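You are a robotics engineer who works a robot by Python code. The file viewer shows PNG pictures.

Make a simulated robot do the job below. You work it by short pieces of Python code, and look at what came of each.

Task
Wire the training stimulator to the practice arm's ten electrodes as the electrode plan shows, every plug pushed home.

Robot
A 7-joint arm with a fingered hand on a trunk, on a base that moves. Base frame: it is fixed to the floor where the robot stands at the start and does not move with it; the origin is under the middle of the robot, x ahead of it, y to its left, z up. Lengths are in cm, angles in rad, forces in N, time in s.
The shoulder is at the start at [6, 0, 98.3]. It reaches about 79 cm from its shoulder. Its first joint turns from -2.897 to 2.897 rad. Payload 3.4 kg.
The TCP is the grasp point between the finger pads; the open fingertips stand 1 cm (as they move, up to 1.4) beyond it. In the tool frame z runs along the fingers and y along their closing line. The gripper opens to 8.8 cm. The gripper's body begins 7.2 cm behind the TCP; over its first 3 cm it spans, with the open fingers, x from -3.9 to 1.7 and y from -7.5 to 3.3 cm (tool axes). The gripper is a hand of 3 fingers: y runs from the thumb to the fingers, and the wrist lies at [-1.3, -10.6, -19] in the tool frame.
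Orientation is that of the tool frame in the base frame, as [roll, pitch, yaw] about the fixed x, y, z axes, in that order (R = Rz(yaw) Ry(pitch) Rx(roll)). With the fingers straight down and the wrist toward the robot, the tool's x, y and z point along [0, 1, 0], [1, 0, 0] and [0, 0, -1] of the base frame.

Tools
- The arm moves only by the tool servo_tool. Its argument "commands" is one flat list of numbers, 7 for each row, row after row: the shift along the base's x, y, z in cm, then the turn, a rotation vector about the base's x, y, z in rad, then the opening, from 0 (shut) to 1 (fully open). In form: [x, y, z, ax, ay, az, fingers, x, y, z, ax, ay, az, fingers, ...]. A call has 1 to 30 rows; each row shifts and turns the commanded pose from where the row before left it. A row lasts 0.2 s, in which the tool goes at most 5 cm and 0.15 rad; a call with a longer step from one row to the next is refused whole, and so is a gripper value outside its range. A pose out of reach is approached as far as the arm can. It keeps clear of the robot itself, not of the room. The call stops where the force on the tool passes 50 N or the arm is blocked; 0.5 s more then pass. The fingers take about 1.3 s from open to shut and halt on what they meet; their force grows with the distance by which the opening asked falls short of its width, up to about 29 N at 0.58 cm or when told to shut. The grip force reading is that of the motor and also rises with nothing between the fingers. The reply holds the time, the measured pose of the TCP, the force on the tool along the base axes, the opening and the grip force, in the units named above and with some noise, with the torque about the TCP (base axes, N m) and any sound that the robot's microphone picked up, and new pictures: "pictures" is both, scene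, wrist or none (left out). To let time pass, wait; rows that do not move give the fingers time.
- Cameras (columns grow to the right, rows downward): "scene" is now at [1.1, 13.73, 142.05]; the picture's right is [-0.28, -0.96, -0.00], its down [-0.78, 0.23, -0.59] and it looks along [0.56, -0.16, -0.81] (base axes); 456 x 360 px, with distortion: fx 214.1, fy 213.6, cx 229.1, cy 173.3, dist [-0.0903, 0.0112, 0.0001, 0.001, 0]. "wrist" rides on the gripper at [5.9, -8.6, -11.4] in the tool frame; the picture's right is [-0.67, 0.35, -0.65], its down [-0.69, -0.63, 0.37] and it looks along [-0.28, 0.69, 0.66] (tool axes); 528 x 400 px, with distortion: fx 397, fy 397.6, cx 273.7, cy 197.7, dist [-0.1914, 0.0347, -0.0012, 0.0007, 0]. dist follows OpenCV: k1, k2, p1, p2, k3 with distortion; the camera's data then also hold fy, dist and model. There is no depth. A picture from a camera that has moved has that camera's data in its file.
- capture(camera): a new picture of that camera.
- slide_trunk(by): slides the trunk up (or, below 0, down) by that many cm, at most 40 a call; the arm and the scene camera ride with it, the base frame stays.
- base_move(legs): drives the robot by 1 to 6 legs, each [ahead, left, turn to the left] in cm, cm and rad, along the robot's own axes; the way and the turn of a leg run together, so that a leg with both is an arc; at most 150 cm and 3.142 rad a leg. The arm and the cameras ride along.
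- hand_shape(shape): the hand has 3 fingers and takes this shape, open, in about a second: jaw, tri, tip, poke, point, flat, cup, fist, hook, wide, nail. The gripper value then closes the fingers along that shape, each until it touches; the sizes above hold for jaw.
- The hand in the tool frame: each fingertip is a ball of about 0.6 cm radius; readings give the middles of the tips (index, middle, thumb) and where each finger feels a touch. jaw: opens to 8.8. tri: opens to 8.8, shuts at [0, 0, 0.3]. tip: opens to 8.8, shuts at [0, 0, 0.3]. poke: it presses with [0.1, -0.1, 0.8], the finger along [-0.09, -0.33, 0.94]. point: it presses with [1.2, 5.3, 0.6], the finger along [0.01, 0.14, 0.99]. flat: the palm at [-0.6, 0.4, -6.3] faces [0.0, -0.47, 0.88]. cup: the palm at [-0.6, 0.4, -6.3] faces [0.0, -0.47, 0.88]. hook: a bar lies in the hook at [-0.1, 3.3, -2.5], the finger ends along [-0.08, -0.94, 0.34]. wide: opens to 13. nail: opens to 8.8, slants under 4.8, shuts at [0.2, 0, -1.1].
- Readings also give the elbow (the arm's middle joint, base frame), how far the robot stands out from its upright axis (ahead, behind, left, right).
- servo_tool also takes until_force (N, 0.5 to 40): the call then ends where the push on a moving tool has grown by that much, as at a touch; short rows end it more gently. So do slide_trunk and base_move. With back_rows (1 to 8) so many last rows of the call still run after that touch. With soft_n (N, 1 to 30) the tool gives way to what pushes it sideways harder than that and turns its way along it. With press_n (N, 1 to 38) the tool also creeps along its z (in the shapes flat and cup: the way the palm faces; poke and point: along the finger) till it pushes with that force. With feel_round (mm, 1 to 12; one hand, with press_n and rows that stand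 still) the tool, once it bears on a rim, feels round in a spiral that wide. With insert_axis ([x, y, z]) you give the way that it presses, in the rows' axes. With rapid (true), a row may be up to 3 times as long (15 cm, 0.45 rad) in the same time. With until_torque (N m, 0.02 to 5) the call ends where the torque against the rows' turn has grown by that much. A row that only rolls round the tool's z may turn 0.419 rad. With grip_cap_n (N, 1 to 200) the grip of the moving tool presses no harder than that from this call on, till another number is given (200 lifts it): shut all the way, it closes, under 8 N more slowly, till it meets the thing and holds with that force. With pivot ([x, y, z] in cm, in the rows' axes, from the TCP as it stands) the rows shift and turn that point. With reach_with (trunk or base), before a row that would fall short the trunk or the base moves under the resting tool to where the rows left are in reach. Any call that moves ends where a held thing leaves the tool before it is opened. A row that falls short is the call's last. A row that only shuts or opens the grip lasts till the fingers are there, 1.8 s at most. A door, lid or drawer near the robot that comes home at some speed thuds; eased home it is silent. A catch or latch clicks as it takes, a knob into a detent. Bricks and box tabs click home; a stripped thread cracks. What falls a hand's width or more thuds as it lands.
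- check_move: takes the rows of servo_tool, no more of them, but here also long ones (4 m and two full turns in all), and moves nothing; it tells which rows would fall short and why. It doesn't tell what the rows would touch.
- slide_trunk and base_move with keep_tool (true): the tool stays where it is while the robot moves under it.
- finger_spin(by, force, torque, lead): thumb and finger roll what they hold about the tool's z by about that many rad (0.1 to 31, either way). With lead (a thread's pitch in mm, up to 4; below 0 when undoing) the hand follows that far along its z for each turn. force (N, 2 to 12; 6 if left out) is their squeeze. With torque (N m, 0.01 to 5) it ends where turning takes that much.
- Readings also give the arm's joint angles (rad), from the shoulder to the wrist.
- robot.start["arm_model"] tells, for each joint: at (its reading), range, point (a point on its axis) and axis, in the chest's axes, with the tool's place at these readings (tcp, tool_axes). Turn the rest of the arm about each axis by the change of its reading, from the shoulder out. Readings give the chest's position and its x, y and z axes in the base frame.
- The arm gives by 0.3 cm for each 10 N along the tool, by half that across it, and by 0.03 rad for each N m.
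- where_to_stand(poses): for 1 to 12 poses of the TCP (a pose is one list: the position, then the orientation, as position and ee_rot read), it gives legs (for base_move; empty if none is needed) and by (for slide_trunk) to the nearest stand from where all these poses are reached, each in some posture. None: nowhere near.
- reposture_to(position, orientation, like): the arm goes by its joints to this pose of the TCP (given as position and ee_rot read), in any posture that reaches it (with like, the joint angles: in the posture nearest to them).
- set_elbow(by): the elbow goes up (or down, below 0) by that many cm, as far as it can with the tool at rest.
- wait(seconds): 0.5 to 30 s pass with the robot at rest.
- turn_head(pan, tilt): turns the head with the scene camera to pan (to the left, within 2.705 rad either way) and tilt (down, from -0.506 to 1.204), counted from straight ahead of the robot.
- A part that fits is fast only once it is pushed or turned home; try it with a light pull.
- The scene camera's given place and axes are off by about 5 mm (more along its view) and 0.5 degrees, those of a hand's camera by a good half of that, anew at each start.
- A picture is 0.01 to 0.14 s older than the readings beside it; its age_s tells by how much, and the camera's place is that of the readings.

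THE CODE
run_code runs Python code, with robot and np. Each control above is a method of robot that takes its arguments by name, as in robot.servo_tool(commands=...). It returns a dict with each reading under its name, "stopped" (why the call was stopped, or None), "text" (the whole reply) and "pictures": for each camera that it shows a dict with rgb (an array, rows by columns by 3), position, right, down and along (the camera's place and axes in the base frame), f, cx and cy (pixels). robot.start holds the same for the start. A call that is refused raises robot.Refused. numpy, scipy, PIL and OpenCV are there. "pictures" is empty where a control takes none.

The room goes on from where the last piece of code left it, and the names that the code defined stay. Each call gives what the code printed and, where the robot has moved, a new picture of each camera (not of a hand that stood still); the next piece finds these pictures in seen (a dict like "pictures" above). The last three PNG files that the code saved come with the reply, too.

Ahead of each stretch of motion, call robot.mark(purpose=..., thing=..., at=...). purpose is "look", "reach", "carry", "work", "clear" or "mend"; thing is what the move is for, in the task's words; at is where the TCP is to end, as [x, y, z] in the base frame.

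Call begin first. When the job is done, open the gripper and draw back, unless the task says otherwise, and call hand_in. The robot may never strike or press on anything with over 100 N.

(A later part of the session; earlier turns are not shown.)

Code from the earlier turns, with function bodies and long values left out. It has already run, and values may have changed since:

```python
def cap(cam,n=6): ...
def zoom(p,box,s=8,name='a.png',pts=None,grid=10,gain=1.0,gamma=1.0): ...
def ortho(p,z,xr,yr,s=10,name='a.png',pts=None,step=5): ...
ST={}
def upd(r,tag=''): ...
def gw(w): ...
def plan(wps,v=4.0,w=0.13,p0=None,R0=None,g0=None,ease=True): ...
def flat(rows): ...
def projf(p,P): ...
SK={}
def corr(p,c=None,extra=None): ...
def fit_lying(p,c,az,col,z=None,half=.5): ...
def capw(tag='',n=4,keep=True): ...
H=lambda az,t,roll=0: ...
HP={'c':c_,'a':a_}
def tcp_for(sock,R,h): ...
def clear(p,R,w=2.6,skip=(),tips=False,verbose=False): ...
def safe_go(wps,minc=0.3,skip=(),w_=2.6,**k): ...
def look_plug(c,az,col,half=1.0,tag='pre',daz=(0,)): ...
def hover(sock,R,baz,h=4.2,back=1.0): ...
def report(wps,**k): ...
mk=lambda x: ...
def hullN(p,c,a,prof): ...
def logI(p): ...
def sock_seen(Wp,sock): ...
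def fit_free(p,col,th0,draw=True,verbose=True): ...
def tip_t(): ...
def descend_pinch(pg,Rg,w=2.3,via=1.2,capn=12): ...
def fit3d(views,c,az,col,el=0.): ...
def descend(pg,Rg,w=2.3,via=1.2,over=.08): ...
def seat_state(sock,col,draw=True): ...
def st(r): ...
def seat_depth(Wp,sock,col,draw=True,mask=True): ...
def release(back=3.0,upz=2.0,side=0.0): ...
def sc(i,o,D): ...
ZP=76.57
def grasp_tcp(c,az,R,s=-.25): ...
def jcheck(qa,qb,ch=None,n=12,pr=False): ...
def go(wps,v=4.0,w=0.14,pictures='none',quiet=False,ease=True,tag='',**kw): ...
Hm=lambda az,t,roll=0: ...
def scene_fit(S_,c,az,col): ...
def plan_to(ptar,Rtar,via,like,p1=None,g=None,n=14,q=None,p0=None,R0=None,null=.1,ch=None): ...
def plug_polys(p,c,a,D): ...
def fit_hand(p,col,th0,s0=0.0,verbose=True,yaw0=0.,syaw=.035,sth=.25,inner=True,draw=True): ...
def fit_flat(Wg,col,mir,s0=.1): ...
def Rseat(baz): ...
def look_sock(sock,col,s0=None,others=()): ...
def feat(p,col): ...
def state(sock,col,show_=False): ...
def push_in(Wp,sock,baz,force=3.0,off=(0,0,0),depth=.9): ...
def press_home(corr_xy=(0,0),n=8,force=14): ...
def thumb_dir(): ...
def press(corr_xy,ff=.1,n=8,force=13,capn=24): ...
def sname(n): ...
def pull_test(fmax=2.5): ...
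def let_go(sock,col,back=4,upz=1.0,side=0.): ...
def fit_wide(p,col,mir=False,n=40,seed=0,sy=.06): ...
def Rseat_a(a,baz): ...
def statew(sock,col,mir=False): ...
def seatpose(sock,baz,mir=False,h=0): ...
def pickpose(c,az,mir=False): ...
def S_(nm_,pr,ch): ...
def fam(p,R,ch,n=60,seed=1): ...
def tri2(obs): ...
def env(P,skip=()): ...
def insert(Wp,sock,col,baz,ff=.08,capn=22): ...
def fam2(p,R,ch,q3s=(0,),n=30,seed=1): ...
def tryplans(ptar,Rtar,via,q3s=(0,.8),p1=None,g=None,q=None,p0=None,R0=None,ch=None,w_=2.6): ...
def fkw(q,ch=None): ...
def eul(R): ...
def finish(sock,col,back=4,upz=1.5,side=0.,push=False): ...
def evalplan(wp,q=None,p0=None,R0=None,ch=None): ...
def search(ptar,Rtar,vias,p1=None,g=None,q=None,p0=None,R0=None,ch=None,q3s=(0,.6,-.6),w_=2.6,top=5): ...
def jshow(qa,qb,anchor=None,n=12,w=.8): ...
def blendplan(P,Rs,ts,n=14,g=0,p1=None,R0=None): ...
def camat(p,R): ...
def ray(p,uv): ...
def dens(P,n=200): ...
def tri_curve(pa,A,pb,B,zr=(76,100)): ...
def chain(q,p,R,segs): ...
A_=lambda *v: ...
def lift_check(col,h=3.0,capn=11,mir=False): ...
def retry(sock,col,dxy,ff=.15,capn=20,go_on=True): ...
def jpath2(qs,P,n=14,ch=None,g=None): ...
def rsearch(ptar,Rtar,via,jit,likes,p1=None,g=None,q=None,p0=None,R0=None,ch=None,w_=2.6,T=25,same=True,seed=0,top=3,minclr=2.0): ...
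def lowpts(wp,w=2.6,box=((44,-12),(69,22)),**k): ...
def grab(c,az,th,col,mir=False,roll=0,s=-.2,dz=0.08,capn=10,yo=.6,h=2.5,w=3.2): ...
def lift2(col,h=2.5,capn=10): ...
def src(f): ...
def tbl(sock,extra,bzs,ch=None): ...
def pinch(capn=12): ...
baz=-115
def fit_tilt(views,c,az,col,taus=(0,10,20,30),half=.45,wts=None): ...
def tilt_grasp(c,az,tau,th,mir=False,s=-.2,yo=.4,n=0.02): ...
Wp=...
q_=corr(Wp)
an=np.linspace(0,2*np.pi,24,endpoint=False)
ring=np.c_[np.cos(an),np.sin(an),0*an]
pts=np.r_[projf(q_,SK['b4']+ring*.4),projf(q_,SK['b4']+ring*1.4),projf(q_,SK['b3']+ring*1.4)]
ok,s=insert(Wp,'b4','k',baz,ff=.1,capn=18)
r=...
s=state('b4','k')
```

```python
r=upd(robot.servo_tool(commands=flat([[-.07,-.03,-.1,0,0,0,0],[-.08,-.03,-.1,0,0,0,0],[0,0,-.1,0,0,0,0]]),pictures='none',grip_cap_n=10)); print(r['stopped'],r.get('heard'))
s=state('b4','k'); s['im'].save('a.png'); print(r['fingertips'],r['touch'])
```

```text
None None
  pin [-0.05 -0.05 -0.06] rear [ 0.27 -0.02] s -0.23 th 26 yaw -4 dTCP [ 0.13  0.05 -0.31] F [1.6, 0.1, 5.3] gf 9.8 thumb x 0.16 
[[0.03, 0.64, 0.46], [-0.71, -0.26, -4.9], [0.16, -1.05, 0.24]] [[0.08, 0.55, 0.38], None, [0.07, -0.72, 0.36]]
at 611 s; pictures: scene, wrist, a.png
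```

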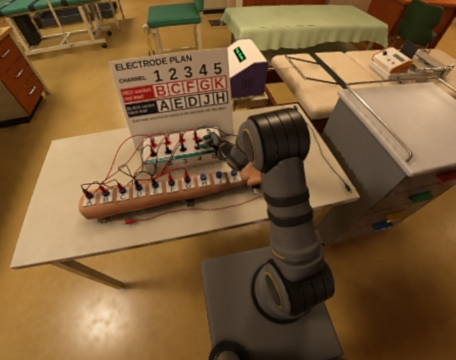

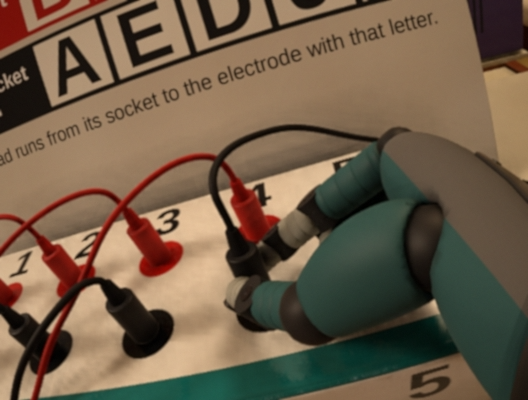

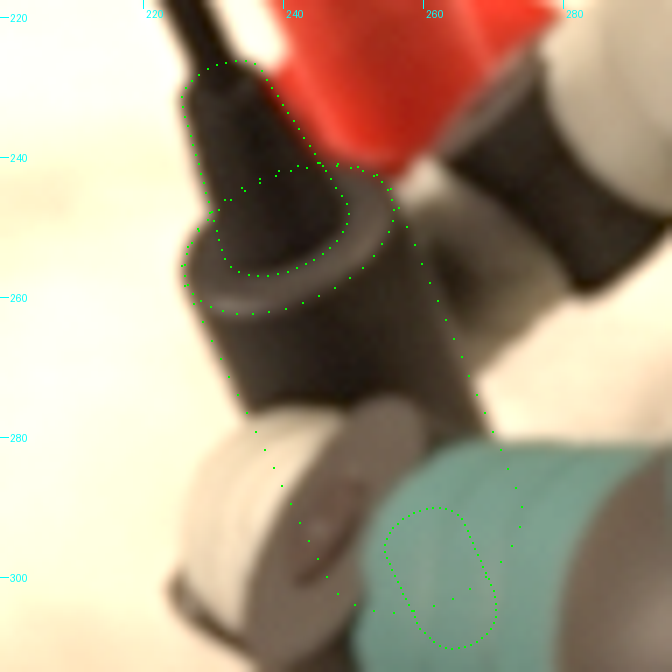

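```python
r=press([-.14,0.0],.06,n=7,force=9,capn=19); s=state('b4','k'); s['im'].save('a.png'); print(r['fingertips'],r['touch'])
```

```text
press: stopped in row 8:  snap
  pin [-0.2  -0.12 -0.62] rear [-0.11 -0.16] s -0.30 th 29 yaw -1 dTCP [-0.14 -0.02 -0.92] F [1.5, 0.2, 5.5] gf 18.6 thumb x 0.16 snap
[[0.03, 0.64, 0.46], [-0.71, -0.26, -4.9], [0.16, -1.05, 0.24]] [[0.08, 0.58, 0.29], None, [0.14, -0.54, 0.17]]
at 613 s; pictures: scene, wrist, a.png
```

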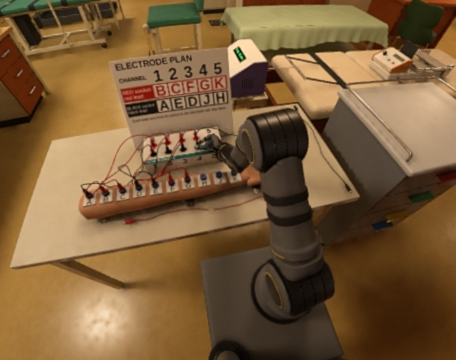

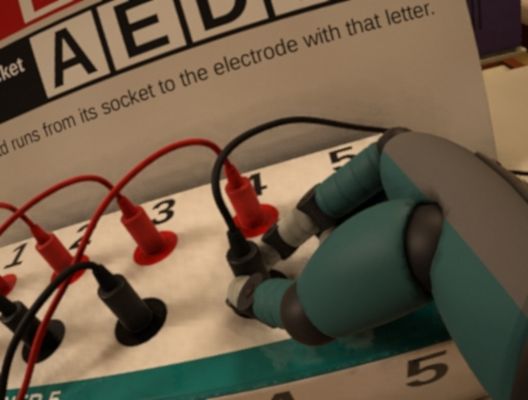

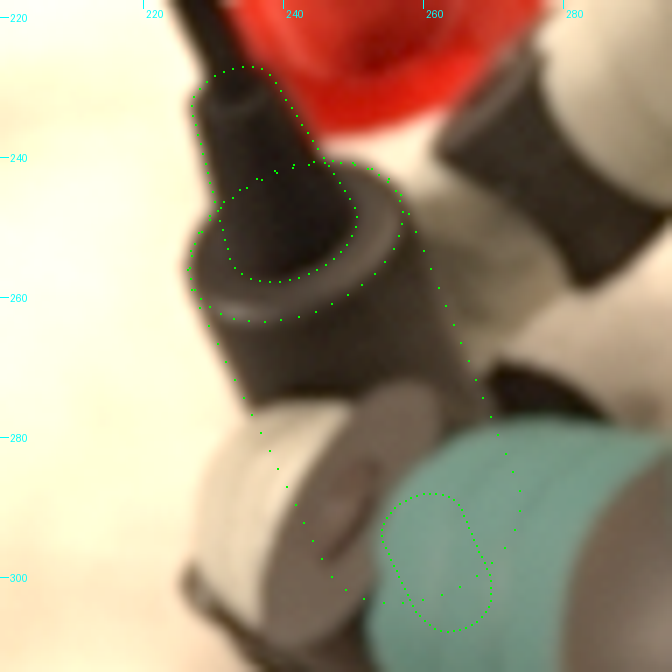

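```python
Wf=finish('b4','k',back=3.2,upz=2)
S32=cap('scene',8); ortho(corr(S32),ZP,(28,90),(-75,-5),13,'b.png')
```

```text
pull [-3.3] dTCP [-0.23  0.08 -0.74] 
b4 gap 0.00 score 86.8
released [59.73, -19.6, 87.37] [0.5, -0.6, -0.1] None None
b4 gap -0.12 score 26.1
at 617 s; pictures: scene, wrist, a.png, b.png
```

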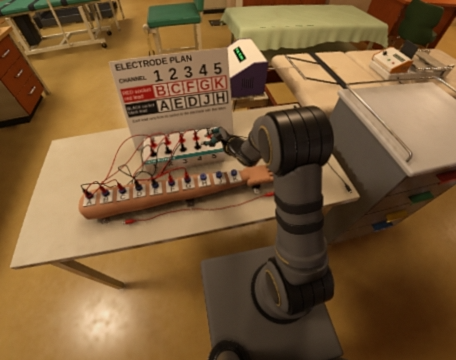

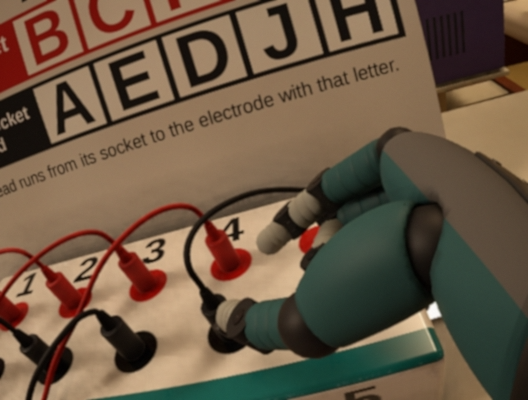

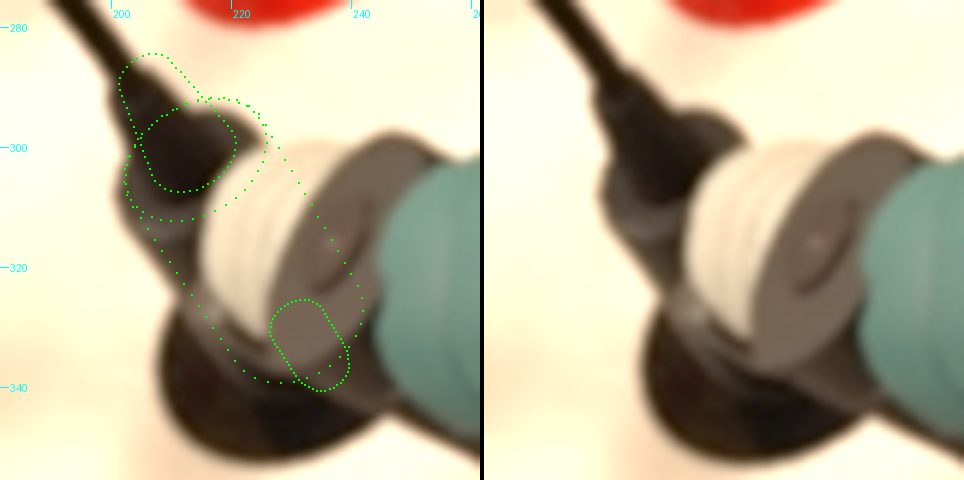

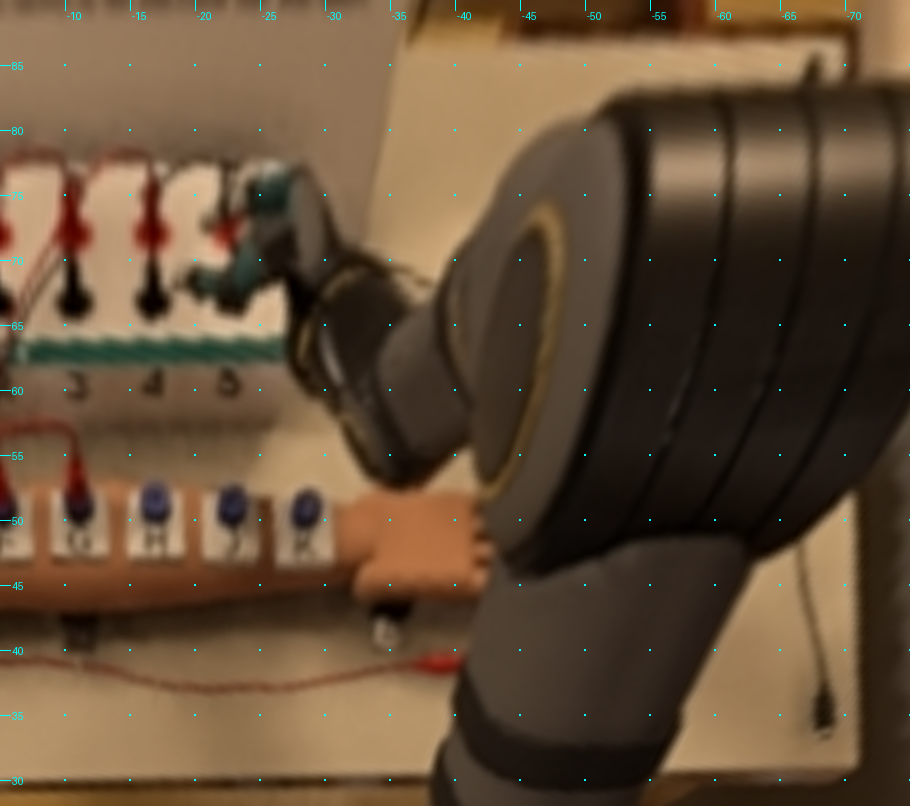

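```python
zoom(corr(S32),[200,100,300,185],10,'a.png',gain=1.5,gamma=.7)
for cc,a_ in (((66,-50),-80),((66,-50),-50),((70,-54),-40),((64,-46),-100)):
    for mir in (False,True):
        p,R=pickpose(np.r_[cc,ZP],a_,mir); print(cc,a_,mir,clear(p,R,2.8,verbose=True)[:2],fam(p,R,ST['ch'],n=40))
print(ST['q'],ST['p'])
```

```text
(66, -50) -80 False [(1.6, 'table', 'idx'), (1.7, 'phand', 'cam')] [[0.23, 0.87, -0.03, 1.46, 1.48, -0.12, -2.14], [0.18, 0.87, -0.09, 1.46, -1.65, 0.09, 1.02], [0.04, 0.89, -0.28, 1.46, -0.4, -0.0, -0.1], [0.04, 0.89, -0.28, 1.46, 2.86, 0.0, 2.92], [0.04, 0.89, -0.29, 1.46, 2.5, 0.0, -3.0]]
(66, -50) -80 True [(-1.4, 'board', 'wrist'), (1.5, 'table', 'mid')] []
(66, -50) -50 False [(0.6, 'phand', 'cam'), (1.6, 'table', 'idx')] [[0.43, 0.88, 0.04, 1.45, -1.74, -0.34, 0.57], [0.37, 0.88, -0.04, 1.45, 1.47, 0.38, -2.59], [0.87, 1.02, 0.68, 1.45, 2.86, -0.13, 1.84], [0.92, 1.06, 0.77, 1.45, -0.68, 0.15, -0.97]]
(66, -50) -50 True [(1.5, 'table', 'mid'), (5.0, 'box', 'wrist')] [[0.02, 1.45, 0.02, 0.5, 2.19, -1.44, -0.21], [-0.0, 1.45, -0.07, 0.5, -0.86, 1.43, 2.92]]
(70, -54) -40 False [(1.6, 'table', 'idx'), (5.2, 'phand', 'cam')] [[0.47, 1.14, -0.02, 0.95, -2.12, -0.64, 0.87], [0.5, 1.15, 0.03, 0.95, 0.97, 0.62, -2.26], [0.87, 1.32, 0.88, 0.95, 2.86, -0.51, 1.47]]
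(70, -54) -40 True [(1.5, 'table', 'mid'), (6.5, 'board', 'wrist')] []
(64, -46) -100 False [(1.6, 'table', 'idx'), (4.3, 'phand', 'cam')] [[0.07, 0.87, -0.01, 1.47, -1.36, 0.5, 1.05], [0.14, 0.87, 0.08, 1.47, 1.71, -0.54, -2.07], [-0.52, 1.11, -0.88, 1.47, -2.75, -0.24, 3.0], [-0.58, 1.19, -1.01, 1.47, 0.76, 0.28, -0.42]]
(64, -46) -100 True [(-4.0, 'board', 'wrist'), (1.5, 'table', 'mid')] []
[-0.086  0.478 -0.084  2.103 -0.661 -0.693  1.66 ] [ 59.741 -19.611  87.398]
at 617 s; pictures: a.png
```

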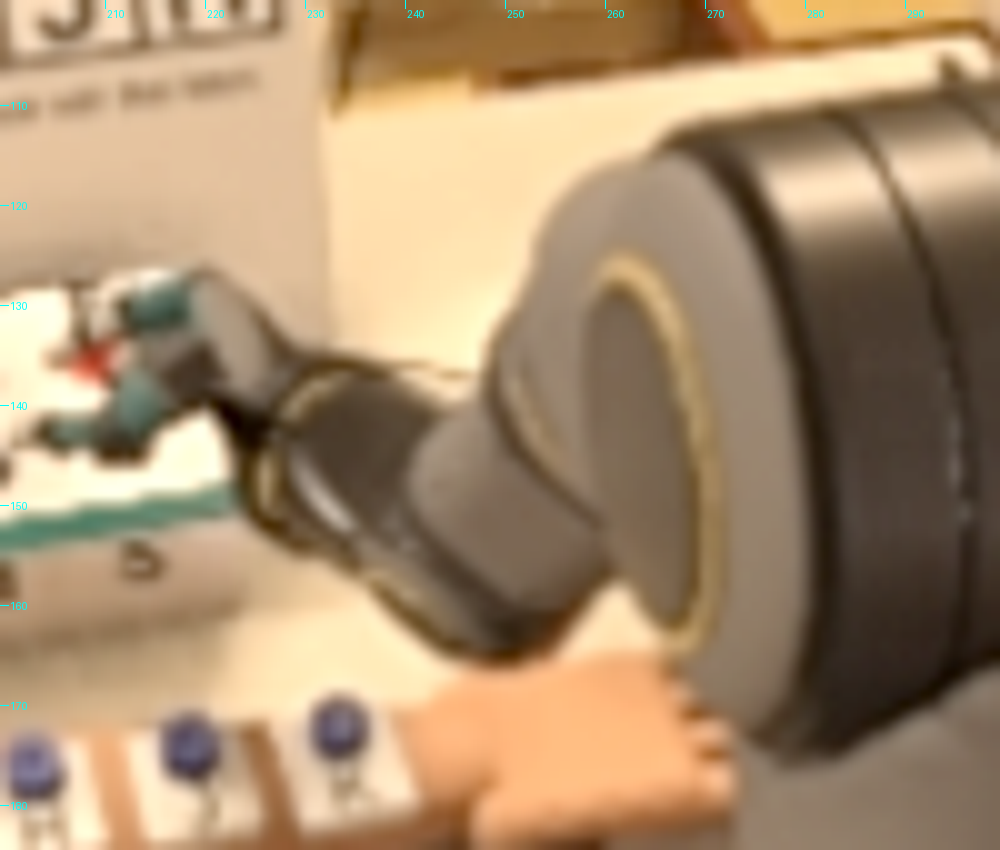

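```python
Rg=H(-65,32); pt=np.array([63.5,-51.5,86.5]); p1=ST['p']-ST['R'][:,2]*2.5+[-1,0,4.5]; print(p1,clear(pt,Rg,2.8,verbose=True))
res=rsearch(pt,Rg,[(57,-32,97),(61,-46,94)],np.array([2,3,2]),[[.3,.75,0,1.5,-1.7,-.1,.8]],p1=p1,g=gw(2.8),w_=2.8,T=25)
wp=res[0]['wp']; print(lowpts(wp,2.8,box=((60,-45),(72,-15))))
```

```text
[ 57.829 -21.594  93.118] [(9.0, 'table', 'idx'), (9.6, 'phand', 'cam'), (15.6, 'parm', 'cam')]
rows 17 err 0.000 m 0.38 dq 0.08 minq2 0.13 [ 0.21  0.61 -0.22  1.59 -2.03 -0.28  1.18] (3.3, 1, 'plugs', 'idx') [[57.0, -33.0, 96.0], [59.0, -47.0, 94.0]]
rows 17 err 0.000 m 0.38 dq 0.08 minq2 0.10 [ 0.23  0.61 -0.2   1.59 -2.05 -0.27  1.19] (3.4, 1, 'plugs', 'idx') [[57.0, -32.0, 96.0], [60.0, -47.0, 93.0]]
rows 17 err 0.000 m 0.38 dq 0.08 minq2 0.13 [ 0.22  0.61 -0.21  1.59 -2.04 -0.28  1.19] (3.4, 1, 'plugs', 'idx') [[57.0, -32.0, 96.0], [60.0, -47.0, 93.0]]
[(0, 86, 'idx', [62, -20]), (1, 88, 'idx', [61, -21]), (10, 96, 'idx', [60, -40]), (11, 94, 'idx', [60, -42]), (12, 93, 'idx', [61, -45]), (13, 97, 'idx', [61, -45])]
at 617 s; pictures: none, as the robot has not moved
```

```python
robot.mark(purpose='reach',thing='free plug of the black channel 4 lead',at=[66,-52,77])
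r=safe_go(wp,w_=2.8,v=4.2)
W5=capw('pre',6); ortho(corr(W5),ZP,(55,85),(-68,-35),20,'a.png')
```

```text
17 every row is in reach
clearance [(3.3, 1, 'plugs', 'idx'), (6.7, 2, 'plugs', 'idx'), (8.9, 3, 'plugs', 'idx')]
t 620.3 rows 16 stop None p [63.7, -51.56, 86.64] err [ 0.2  -0.06  0.14] [-0.002  0.001 -0.003] F [0.2, -0.7, 0.3] w 2.57 gf 0.1 q [ 0.21  0.61 -0.22  1.57 -2.05 -0.29  1.21]
at 620 s; pictures: scene, wrist, a.png
```

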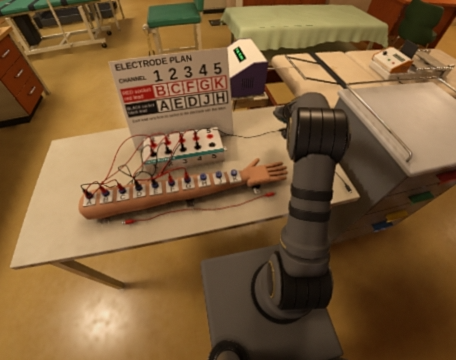

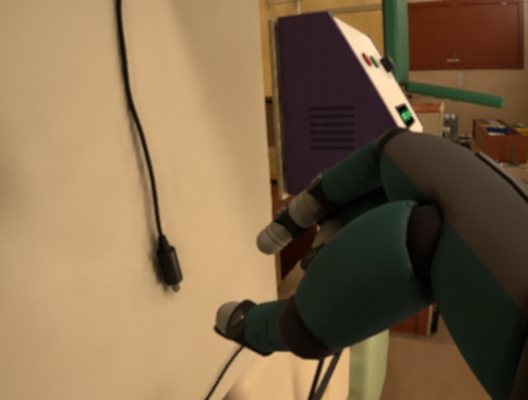

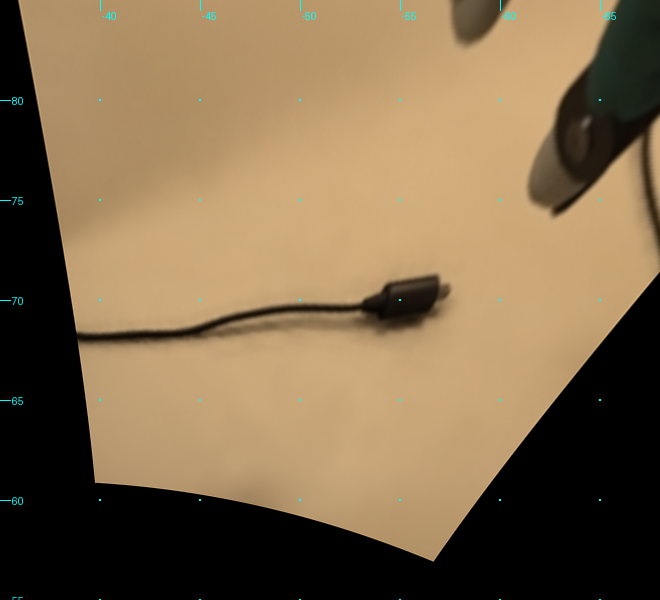

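```python
c,az,fv=fit_lying(corr(W5),np.array([70.1,-55.6,ZP]),np.radians(-78),'k'); az=np.degrees(az); print(c,az,fv)
Rg=H(az,32); pg=grasp_tcp(c,az,Rg)
wp=[(pg+[0,0,3.2]+Rg[:,1]*.5,Rg,gw(2.8))]; Q=report(wp+[(pg,Rg,gw(2.8))])
robot.mark(purpose='reach',thing='free plug of the black channel 4 lead',at=list(pg))
r=safe_go(wp,w_=2.8,v=3,w=.08)
c,az,Wq=look_plug(c,az,'k',half=.5)
```

```text
[ 70.088 -55.329  76.57 ] -80.24076453890551 -55.58825959279167
end [ 0.04  1.15 -0.53  1.08 -2.14 -0.25  1.81] err 0.000 margin [2.7  0.91 1.97 1.02 0.69 1.67 1.13] dq 0.14 elbow [ 34. -33. 107.] minel 107
3 every row is in reach
clearance [(4.8, 3, 'table', 'idx'), (7.0, 2, 'table', 'idx'), (8.2, 1, 'phand', 'cam')]
t 621.9 rows 5 stop None p [70.51, -54.57, 80.03] err [-0.05  0.29 -0.18] [0.005 0.001 0.005] F [0.8, 0.7, -0.1] w 2.57 gf 0.1 q [-0.01  1.12 -0.63  1.06 -2.13 -0.34  1.86] 
plug [ 69.959 -55.269  76.57 ] az -80.7 score 74.6
at 622 s; pictures: scene, wrist, a.png
```

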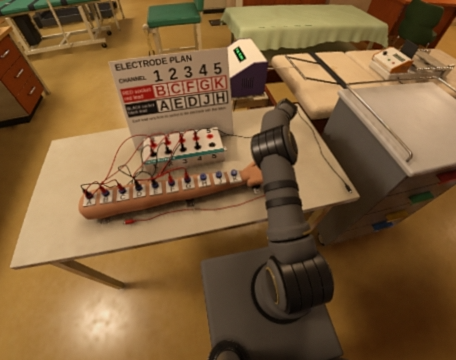

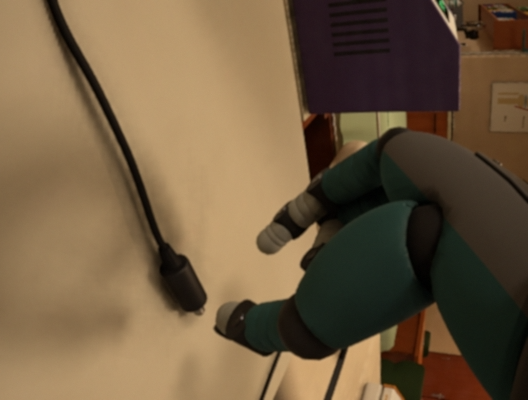

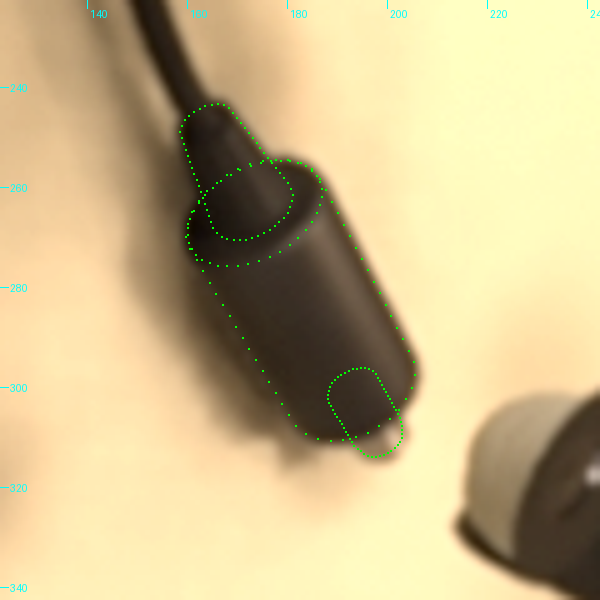

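```python
Rg,pg=grab(c,az,32,'k',yo=.5,w=2.8,capn=5,dz=0.0); print(HP)
```

```text
down err [-0.148 -0.238  0.024] F [-0.7, 0.4, 0.9] [[0.28, 2.08, 1.0], None, None] False
pinch w 0.12 gf 4.9 F [0.2, 0.4, 2.9] [[0.11, 1.06, 0.48], [-0.88, -0.31, -3.82], [0.02, -1.08, 0.43]] [[0.28, 1.07, 0.79], None, [0.0, -0.58, 0.38]]
in hand: s -0.05 n 0.02 y -0.01 th 32.0 yaw -0.6 score 49.5 c [ 0.113 -0.022  0.443] tip [-1.612 -0.043  1.522]
{'c': array([ 0.113, -0.022,  0.443]), 'a': array([-0.848, -0.01 ,  0.53 ]), 'face': array([ 61.16 , -17.065,  84.623]), 's': array([ 61.072, -16.708,  82.509]), 's_': -0.047080113536636284, 'mir': True, 'cap': 5}
at 625 s; pictures: scene, wrist, b.png
```

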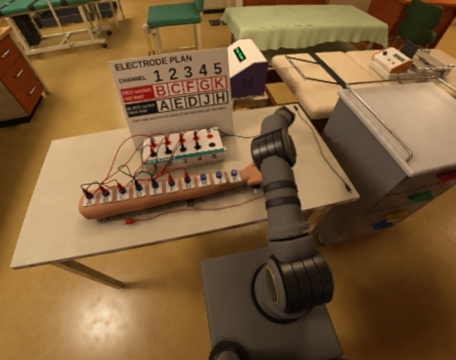

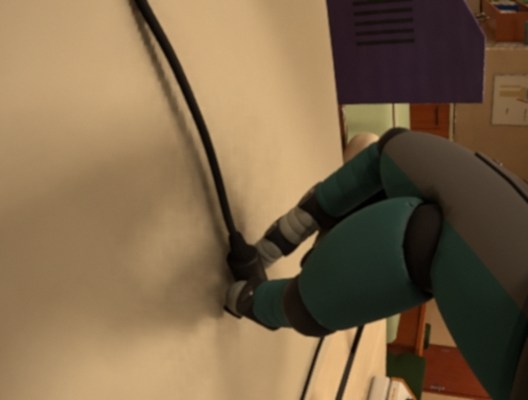

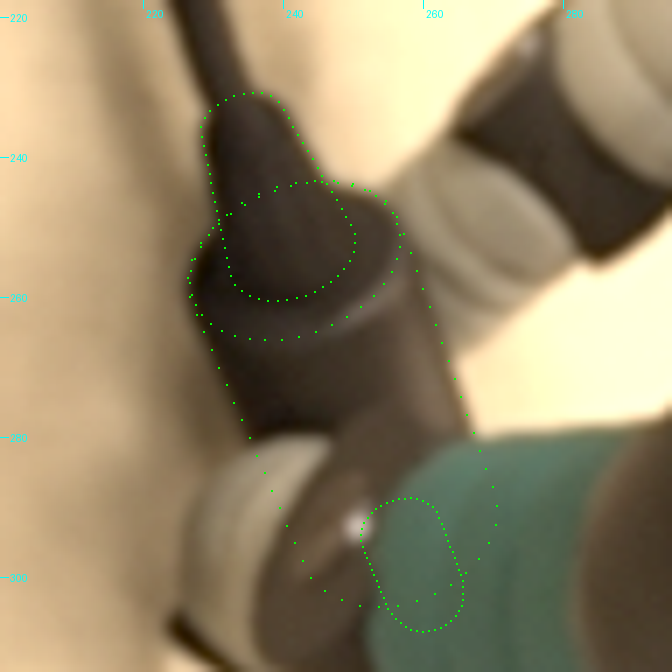

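```python
def lift3(col,h=2.4):
    mir=HP['a'][0]>0; n=int(round((h-.5)/.7))
    r=upd(robot.servo_tool(commands=flat([[0,0,.2,0,0,0,0],[0,0,.3,0,0,0,0]]+[[0,0,(h-.5)/n,0,0,0,0]]*n),pictures='none')); print('lifted',r['stopped'],'gf',r['grasp_force'],'w',r['grip_width'],r['fingertips'],r.get('touch'))
    if r['stopped']: raise RuntimeError('lost')
    Wg=capw('grip',keep=False); a_=HP['a']; c_,a_,im=fit_hand(Wg,col,np.arctan2(a_[2],-a_[0]),s0=HP['s_'],yaw0=np.arcsin(a_[1]),syaw=.02 if mir else .05); im.save('a.png'); HP.update(c=c_,a=a_)
robot.mark(purpose='carry',thing='black channel 4 lead plug to electrode J',at=list(seatpose('J',-170,False,3)[0]))
lift3('k')
```

```text
lifted None gf 3.0 w 0.75 [[0.12, 1.05, 0.25], [-0.78, -0.31, -4.38], [0.03, -1.12, 0.31]] [[-0.01, 0.63, 0.31], None, [-0.01, -0.63, 0.33]]
in hand: s 0.06 n 0.06 y -0.02 th 32.5 yaw 1.8 score 78.6 c [ 0.051 -0.054  0.362] tip [-1.665  0.009  1.454]
at 626 s; pictures: scene, wrist, a.png
```

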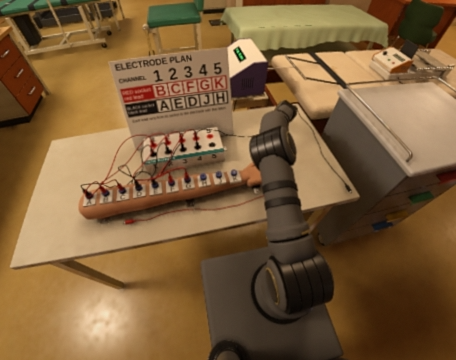

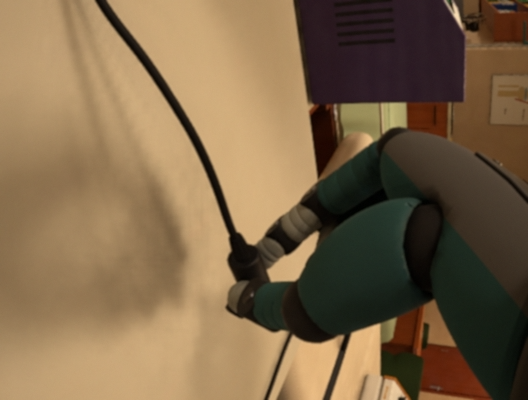

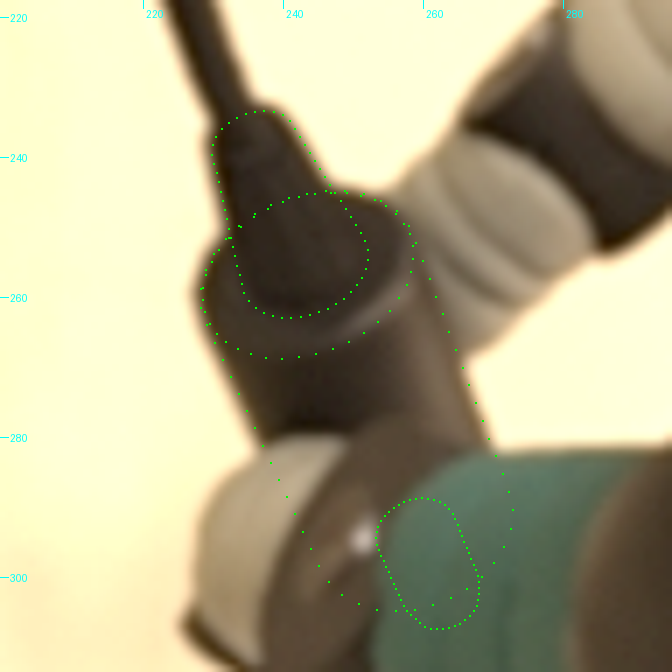

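```python
for bz in (-175,175,165,155):
    Rs=Rseat(bz); p=tcp_for('J',Rs,-.85); print(bz,clear(p,Rs,2.6,skip=('J',),verbose=True),fam(p,Rs,ST['ch'],n=40))
print(ST['q'])
```

```text
-175 [(2.0, 'pads', 'mid'), (3.9, 'parm', 'mid'), (6.8, 'plugs', 'thb')] [[-0.73, 0.3, 0.01, 2.45, -1.57, 1.07, -2.35], [-0.78, 0.3, -0.03, 2.45, 1.58, -1.06, 0.79]]
175 [(1.9, 'pads', 'thb'), (4.0, 'parm', 'mid'), (5.8, 'plugs', 'thb')] [[-0.78, 0.38, -0.01, 2.31, -1.35, 1.16, -2.41], [-0.79, 0.38, -0.01, 2.31, 1.79, -1.15, 0.73]]
165 [(1.7, 'pads', 'thb'), (3.9, 'parm', 'thb'), (5.0, 'plugs', 'thb')] [[-0.79, 0.46, -0.0, 2.17, 1.96, -1.26, 0.7], [-0.78, 0.46, 0.0, 2.17, -1.18, 1.26, -2.44]]
155 [(1.6, 'pads', 'thb'), (3.8, 'parm', 'thb'), (4.2, 'plugs', 'wrist')] [[-0.78, 0.54, -0.01, 2.02, 2.11, -1.36, 0.67], [-0.77, 0.54, 0.01, 2.02, -1.03, 1.37, -2.47]]
[-0.021  1.14  -0.656  1.065 -2.108 -0.332  1.868]
at 626 s; pictures: none, as the robot has not moved
```

```python
baz=178; Rs=Rseat(baz); ph=hover('J',Rs,baz,h=3.6,back=1.0); print(ph)
via=[(64,-45,96),(55,-23,109),(47,-7,106),(44.5,-17,97)]
rA=rsearch(ph,Rs,via,np.array([2,3,2]),[[-.78,.38,0,2.31,-1.35,1.16,-2.41]],p1=ST['p']+[0,0,3],g=0,w_=.9,T=35)
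rB=rsearch(ph,Rs,via,np.array([2,3,2]),[[-.79,.38,0,2.31,1.79,-1.15,.73]],p1=ST['p']+[0,0,3],g=0,w_=.9,T=35)
def pinpath(wp,**k):
    rows,pp,rr=plan(wp,**k); return [(pp[i].round().astype(int).tolist(),(rr[i].as_matrix()@HP['a']).round(1).tolist()) for i in range(0,len(pp),3)]
print(pinpath(rA[0]['wp'])); print(pinpath(rB[0]['wp']))
```

```text
[ 44.573 -22.048  90.2  ]
rows 36 err 0.000 m 0.18 dq 0.11 minq2 0.17 [-0.88  0.17 -0.08  2.39 -1.32  1.16 -2.55] (5.0, 36, 'pads', 'thb') [[66.0, -48.0, 94.0], [53.0, -25.0, 108.0], [48.0, -6.0, 105.0], [45.0, -15.0, 96.0]]
rows 36 err 0.000 m 0.18 dq 0.12 minq2 0.14 [-0.79  0.17  0.01  2.39 -1.33  1.17 -2.55] (5.0, 36, 'pads', 'thb') [[66.0, -47.0, 94.0], [53.0, -26.0, 109.0], [48.0, -5.0, 105.0], [46.0, -14.0, 96.0]]
rows 36 err 0.000 m 0.18 dq 0.10 minq2 0.17 [-0.94  0.17 -0.15  2.39 -1.31  1.15 -2.55] (5.0, 36, 'pads', 'thb') [[66.0, -48.0, 94.0], [53.0, -24.0, 108.0], [48.0, -6.0, 106.0], [45.0, -15.0, 96.0]]
rows 32 err 0.000 m 0.18 dq 0.14 minq2 0.10 [-0.71  0.17  0.09  2.39  1.8  -1.18  0.6 ] (5.0, 32, 'pads', 'thb') [[65.0, -46.0, 94.0], [54.0, -21.0, 108.0], [45.0, -8.0, 106.0], [44.0, -17.0, 98.0]]
rows 31 err 0.000 m 0.18 dq 0.14 minq2 0.10 [-0.66  0.17  0.14  2.39  1.8  -1.19  0.6 ] (5.0, 31, 'pads', 'thb') [[65.0, -45.0, 94.0], [54.0, -20.0, 107.0], [45.0, -8.0, 106.0], [45.0, -17.0, 99.0]]
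rows 32 err 0.000 m 0.18 dq 0.12 minq2 0.11 [-0.56  0.18  0.24  2.39  1.79 -1.21  0.6 ] (5.0, 32, 'pads', 'thb') [[65.0, -46.0, 94.0], [53.0, -20.0, 107.0], [45.0, -8.0, 106.0], [45.0, -17.0, 99.0]]
[([70, -55, 79], [0.2, -1.0, -0.0]), ([70, -54, 86], [0.3, -0.9, 0.2]), ([68, -51, 90], [0.5, -0.7, 0.5]), ([66, -48, 94], [0.5, -0.5, 0.7]), ([63, -44, 98], [0.6, -0.1, 0.8]), ([60, -38, 103], [0.7, 0.2, 0.7]), ([56, -32, 107], [0.8, 0.4, 0.5]), ([53, -25, 108], [0.9, 0.5, 0.2]), ([50, -14, 108], [0.9, 0.4, -0.1]), ([49, -6, 106], [0.8, 0.3, -0.5]), ([47, -8, 102], [0.6, 0.2, -0.8]), ([45, -16, 95], [0.3, 0.1, -1.0]), ([45, -22, 90], [-0.0, 0.0, -1.0])]
[([70, -55, 79], [0.2, -1.0, -0.0]), ([70, -54, 85], [0.1, -1.0, -0.2]), ([67, -51, 89], [0.0, -0.9, -0.5]), ([66, -47, 93], [0.0, -0.7, -0.7]), ([63, -43, 96], [0.1, -0.5, -0.8]), ([61, -38, 100], [0.3, -0.3, -0.9]), ([59, -31, 104], [0.4, -0.2, -0.9]), ([55, -23, 108], [0.6, -0.0, -0.8]), ([49, -13, 107], [0.6, 0.1, -0.8]), ([44, -12, 103], [0.4, 0.1, -0.9]), ([44, -20, 95], [0.1, 0.1, -1.0])]
at 626 s; pictures: none, as the robot has not moved
```

```python
via=[(65,-45,94),(56,-21,107),(49,-5,104),(45.5,-16,97)]
rB=rsearch(ph,Rs,via,np.array([1,2,1.5]),[[-.79,.38,0,2.31,1.79,-1.15,.73]],p1=ST['p']+[0,0,3],g=0,w_=.9,T=45,top=6)
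for e in rB[:3]: print(e['Q'][:,1].round(2)); 
print(lowpts(rB[0]['wp'],.9,box=((43,-20),(69,22))))
```

```text
rows 30 err 0.000 m 0.18 dq 0.14 minq2 0.14 [-0.75  0.17  0.05  2.39  1.81 -1.18  0.6 ] (5.0, 30, 'pads', 'thb') [[65.0, -47.0, 93.0], [55.0, -19.0, 106.0], [48.0, -7.0, 105.0], [45.0, -15.0, 98.0]]
rows 30 err 0.000 m 0.18 dq 0.15 minq2 0.11 [-0.78  0.17  0.02  2.39  1.81 -1.17  0.6 ] (5.0, 30, 'pads', 'thb') [[65.0, -47.0, 93.0], [56.0, -19.0, 106.0], [48.0, -7.0, 105.0], [45.0, -15.0, 97.0]]
rows 30 err 0.000 m 0.18 dq 0.14 minq2 0.13 [-0.7   0.17  0.1   2.39  1.8  -1.18  0.6 ] (5.0, 30, 'pads', 'thb') [[65.0, -46.0, 93.0], [56.0, -19.0, 106.0], [48.0, -7.0, 105.0], [46.0, -15.0, 98.0]]
rows 30 err 0.000 m 0.18 dq 0.14 minq2 0.15 [-0.68  0.17  0.12  2.39  1.8  -1.19  0.6 ] (5.0, 30, 'pads', 'thb') [[65.0, -46.0, 93.0], [56.0, -19.0, 106.0], [48.0, -7.0, 105.0], [46.0, -15.0, 98.0]]
rows 30 err 0.000 m 0.18 dq 0.14 minq2 0.14 [-0.63  0.17  0.17  2.39  1.79 -1.19  0.6 ] (5.0, 30, 'pads', 'thb') [[65.0, -47.0, 93.0], [55.0, -19.0, 106.0], [48.0, -7.0, 104.0], [45.0, -15.0, 98.0]]
rows 30 err 0.000 m 0.18 dq 0.14 minq2 0.13 [-0.69  0.17  0.11  2.39  1.8  -1.19  0.6 ] (5.0, 30, 'pads', 'thb') [[65.0, -47.0, 93.0], [56.0, -19.0, 106.0], [48.0, -7.0, 105.0], [45.0, -15.0, 98.0]]
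[1.11 1.08 1.04 1.   0.95 0.91 0.86 0.82 0.78 0.73 0.69 0.65 0.61 0.57 0.53 0.5  0.47 0.44 0.41 0.38 0.35 0.32 0.3  0.27 0.24 0.22 0.2  0.18 0.16 0.15 0.14
 0.14 0.14 0.16 0.18 0.2  0.23 0.26 0.29 0.32 0.36 0.39 0.42 0.46 0.48 0.44 0.4  0.36 0.32 0.28 0.25 0.22 0.2  0.19 0.18 0.17]
[1.11 1.08 1.04 1.   0.96 0.91 0.87 0.83 0.78 0.74 0.7  0.65 0.61 0.57 0.53 0.5  0.46 0.43 0.4  0.37 0.34 0.31 0.28 0.25 0.22 0.2  0.17 0.15 0.13 0.12 0.11
 0.11 0.11 0.13 0.15 0.18 0.21 0.25 0.28 0.31 0.35 0.38 0.42 0.46 0.46 0.42 0.39 0.35 0.31 0.28 0.25 0.23 0.21 0.19 0.18 0.17]
[1.11 1.08 1.04 1.   0.95 0.9  0.85 0.81 0.77 0.72 0.68 0.64 0.6  0.56 0.53 0.5  0.47 0.44 0.41 0.38 0.35 0.33 0.3  0.27 0.25 0.22 0.19 0.17 0.15 0.14 0.13
 0.13 0.13 0.14 0.15 0.18 0.2  0.23 0.26 0.29 0.32 0.35 0.39 0.42 0.43 0.39 0.36 0.32 0.28 0.25 0.22 0.2  0.18 0.17 0.17 0.17]
[(19, 105, 'cam', [44, -18]), (20, 101, 'wrist', [43, -16]), (21, 102, 'palm', [47, -19]), (22, 102, 'palm', [45, -15]), (23, 102, 'palm', [43, -11]), (24, 103, 'mid', [46, -8]), (25, 101, 'mid', [43, -10]), (26, 99, 'idx', [46, -13]), (27, 96, 'idx', [45, -16]), (28, 93, 'idx', [45, -19]), (29, 90, 'thb', [45, -20])]
at 626 s; pictures: none, as the robot has not moved
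```

```python
wp=rB[3]['wp']
r=safe_go(wp,w_=.9,v=3.6,w=.13,grip_cap_n=6)
print(r['fingertips'],r.get('touch'))
if not r['stopped']: Wp=look_sock('J','k',others=('H','K'))
```

```text
30 every row is in reach
clearance [(5.0, 30, 'pads', 'thb'), (6.4, 1, 'table', 'idx'), (6.6, 28, 'plugs', 'thb')]
t 632.7 rows 30 stop None p [44.51, -22.35, 90.24] err [-0.06 -0.3   0.04] [-0.002 -0.001 -0.005] F [0.2, -0.1, 0.2] w 0.67 gf 3.4 q [-0.6   0.17  0.2   2.39  1.79 -1.2   0.6 ] 
[[0.09, 1.11, 0.42], [-0.63, -0.22, -4.83], [0.03, -1.12, 0.31]] [[0.12, 0.69, 0.42], None, [0.08, -0.59, 0.33]]
in hand: s -0.06 n 0.13 y -0.01 th 22.9 yaw 2.1 score 109.1 c [ 0.16  -0.014  0.46 ] tip [-1.714  0.06   1.25 ]
J [-0.018 -0.016  0.   ]
K [-0.001 -0.054  0.   ]
axis [-0.166 -0.    -0.986]
at 633 s; pictures: scene, wrist, a.png
```

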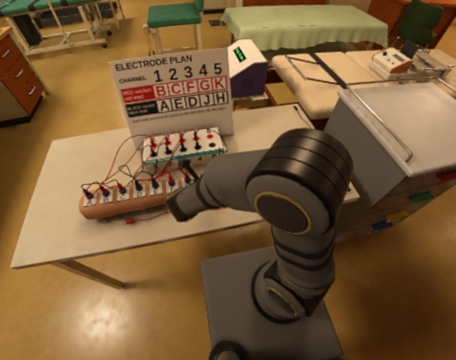

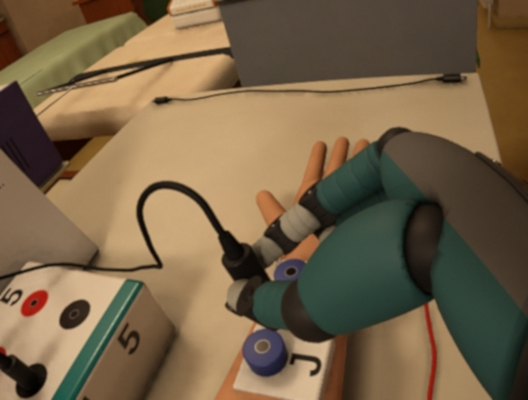

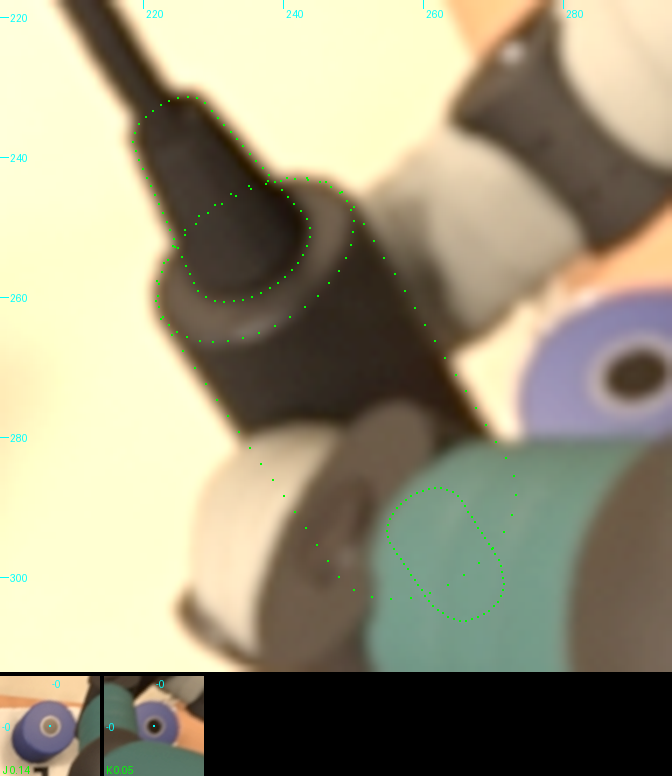

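```python
for bz in (178,172):
    Rs=Rseat(bz); p=tcp_for('J',Rs,-.85); print(bz,clear(p,Rs,2.6,skip=('J',),verbose=True)); Q=report([(p+[0,0,2],Rs,0),(p,Rs,0),(p-Rs[:,2]*3.2+[0,0,2],Rs,0)])
```

```text
178 [(1.7, 'pads', 'mid'), (3.5, 'parm', 'mid'), (6.3, 'plugs', 'thb')]
end [-0.67  0.28  0.22  2.47  1.69 -1.32  0.95] err 0.000 margin [2.19 1.63 2.35 0.09 1.15 0.69 1.99] dq 0.14 elbow [ 16. -23. 123.] minel 121
172 [(1.6, 'pads', 'thb'), (3.5, 'parm', 'mid'), (5.7, 'plugs', 'thb')]
end [-0.68  0.34  0.23  2.38  1.8  -1.38  0.92] err 0.000 margin [2.18 1.59 2.34 0.19 1.07 0.62 2.02] dq 0.10 elbow [ 17. -22. 122.] minel 120
at 633 s; pictures: none, as the robot has not moved
```

```python
def push_in(Wp,sock,baz,force=3.0,off=(0,0,0),depth=.9):
    Ri=Rseat(baz); s_=sock_seen(Wp,sock)+off; p_=s_-Ri@tip_t(); HP['face']=p_.copy(); HP['s']=s_
    h=ST['p'][2]-p_[2]; wps=([(p_+[0,0,1.3],Ri,0)] if h>2 else [])+[(p_+[0,0,.45],Ri,0)]
    rows,_,_=plan(wps,v=1.5 if h>2 else .5,w=.05,ease=False)
    n=int(round((.45+depth)/.15)); rows=np.r_[rows,[[0,0,-.15,0,0,0,0]]*n]
    r=upd(robot.servo_tool(commands=flat(rows),pictures='none',until_force=force,grip_cap_n=HP['cap']),sock+' push')
    print('touch:',(r['stopped'] or 'no stop')[:18],r.get('heard') or ''); return r
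HP['cap']=9; baz=174
ok,s=insert(Wp,'J','k',baz,ff=.1,capn=20); print(ok)
```

```text
touch: stopped in row 10: 
  pin [-0.07  0.12  0.11] rear [-0.05  0.43] s -0.14 th 23 yaw 8 dTCP [-0.04  0.28  0.03] F [-0.1, 0.0, -0.6] gf 6.9 thumb x -0.03 
NOT IN MOUTH
False
at 636 s; pictures: scene, wrist, a.png
```

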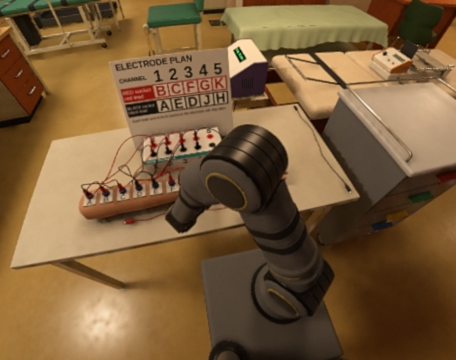

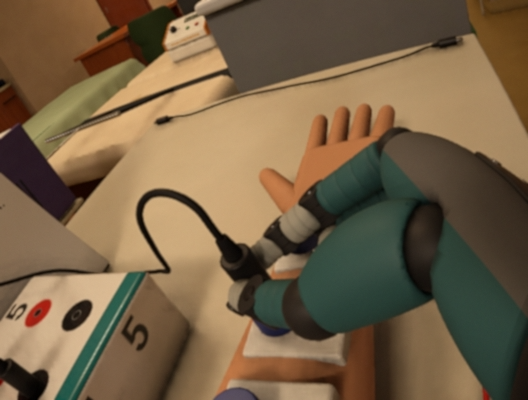

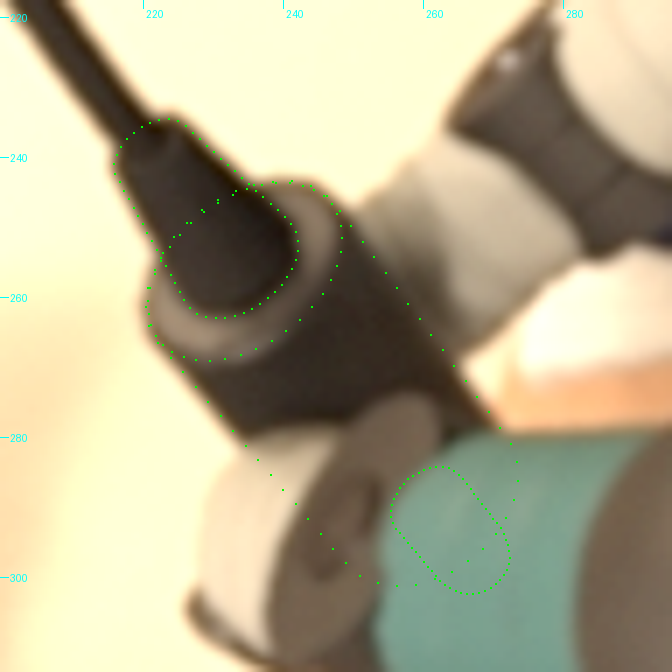

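```python
r=upd(robot.servo_tool(commands=flat([[.03,-.08,.1,0,0,0,0],[.03,-.08,0,0,0,0,0]]+[[0,0,-.13,0,0,0,0]]*7),pictures='none',until_force=3)); print(r['stopped'],r.get('heard'))
s=state('J','k'); s['im'].save('a.png'); print(r['fingertips'],r['touch'])
```

```text
stopped in row 8: the force on the tool changed by as much as was asked; the commanded pose now lies on the row's line, as far along as the tool got None
  pin [ 0.01  0.06 -0.13] rear [0.07 0.21] s -0.15 th 22 yaw 5 dTCP [ 0.14  0.08 -0.24] F [-0.1, -0.4, -1.3] gf 5.9 thumb x -0.02 
[[0.07, 0.89, 0.29], [-0.63, -0.22, -4.83], [-0.02, -1.01, 0.23]] [[0.02, 0.58, 0.34], None, [-0.03, -0.59, 0.23]]
at 638 s; pictures: scene, wrist, a.png
```

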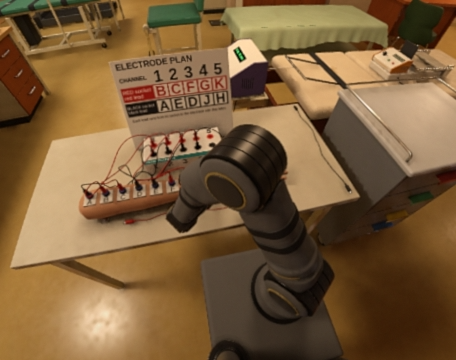

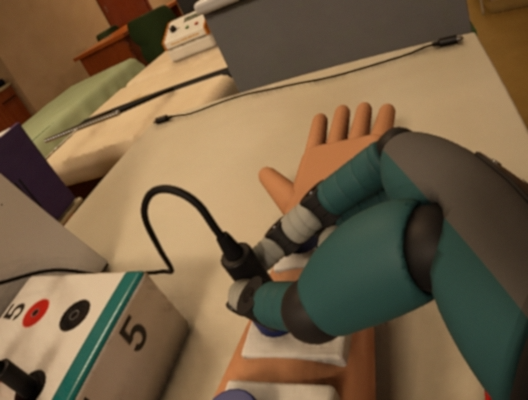

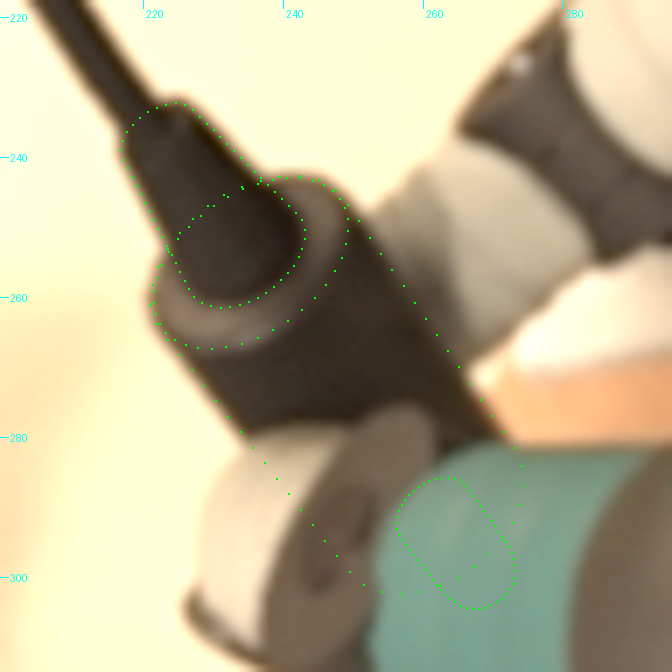

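```python
r=press([-.03,-.09],.07,n=8,force=13,capn=20); s=state('J','k'); s['im'].save('a.png'); print(r['fingertips'],r['touch'])
```

```text
press: no stop snap
  pin [-0.02  0.06 -0.74] rear [-0.15 -0.04] s -0.37 th 25 yaw -0 dTCP [-0.04 -0.01 -1.21] F [0.4, -0.5, 11.7] gf 20.3 thumb x 0.26 snap
[[0.07, 0.89, 0.29], [-0.69, -0.2, -4.82], [0.26, -0.95, 0.22]] [[0.04, 0.76, 0.27], None, [0.27, -0.64, 0.19]]
at 640 s; pictures: scene, wrist, a.png
```

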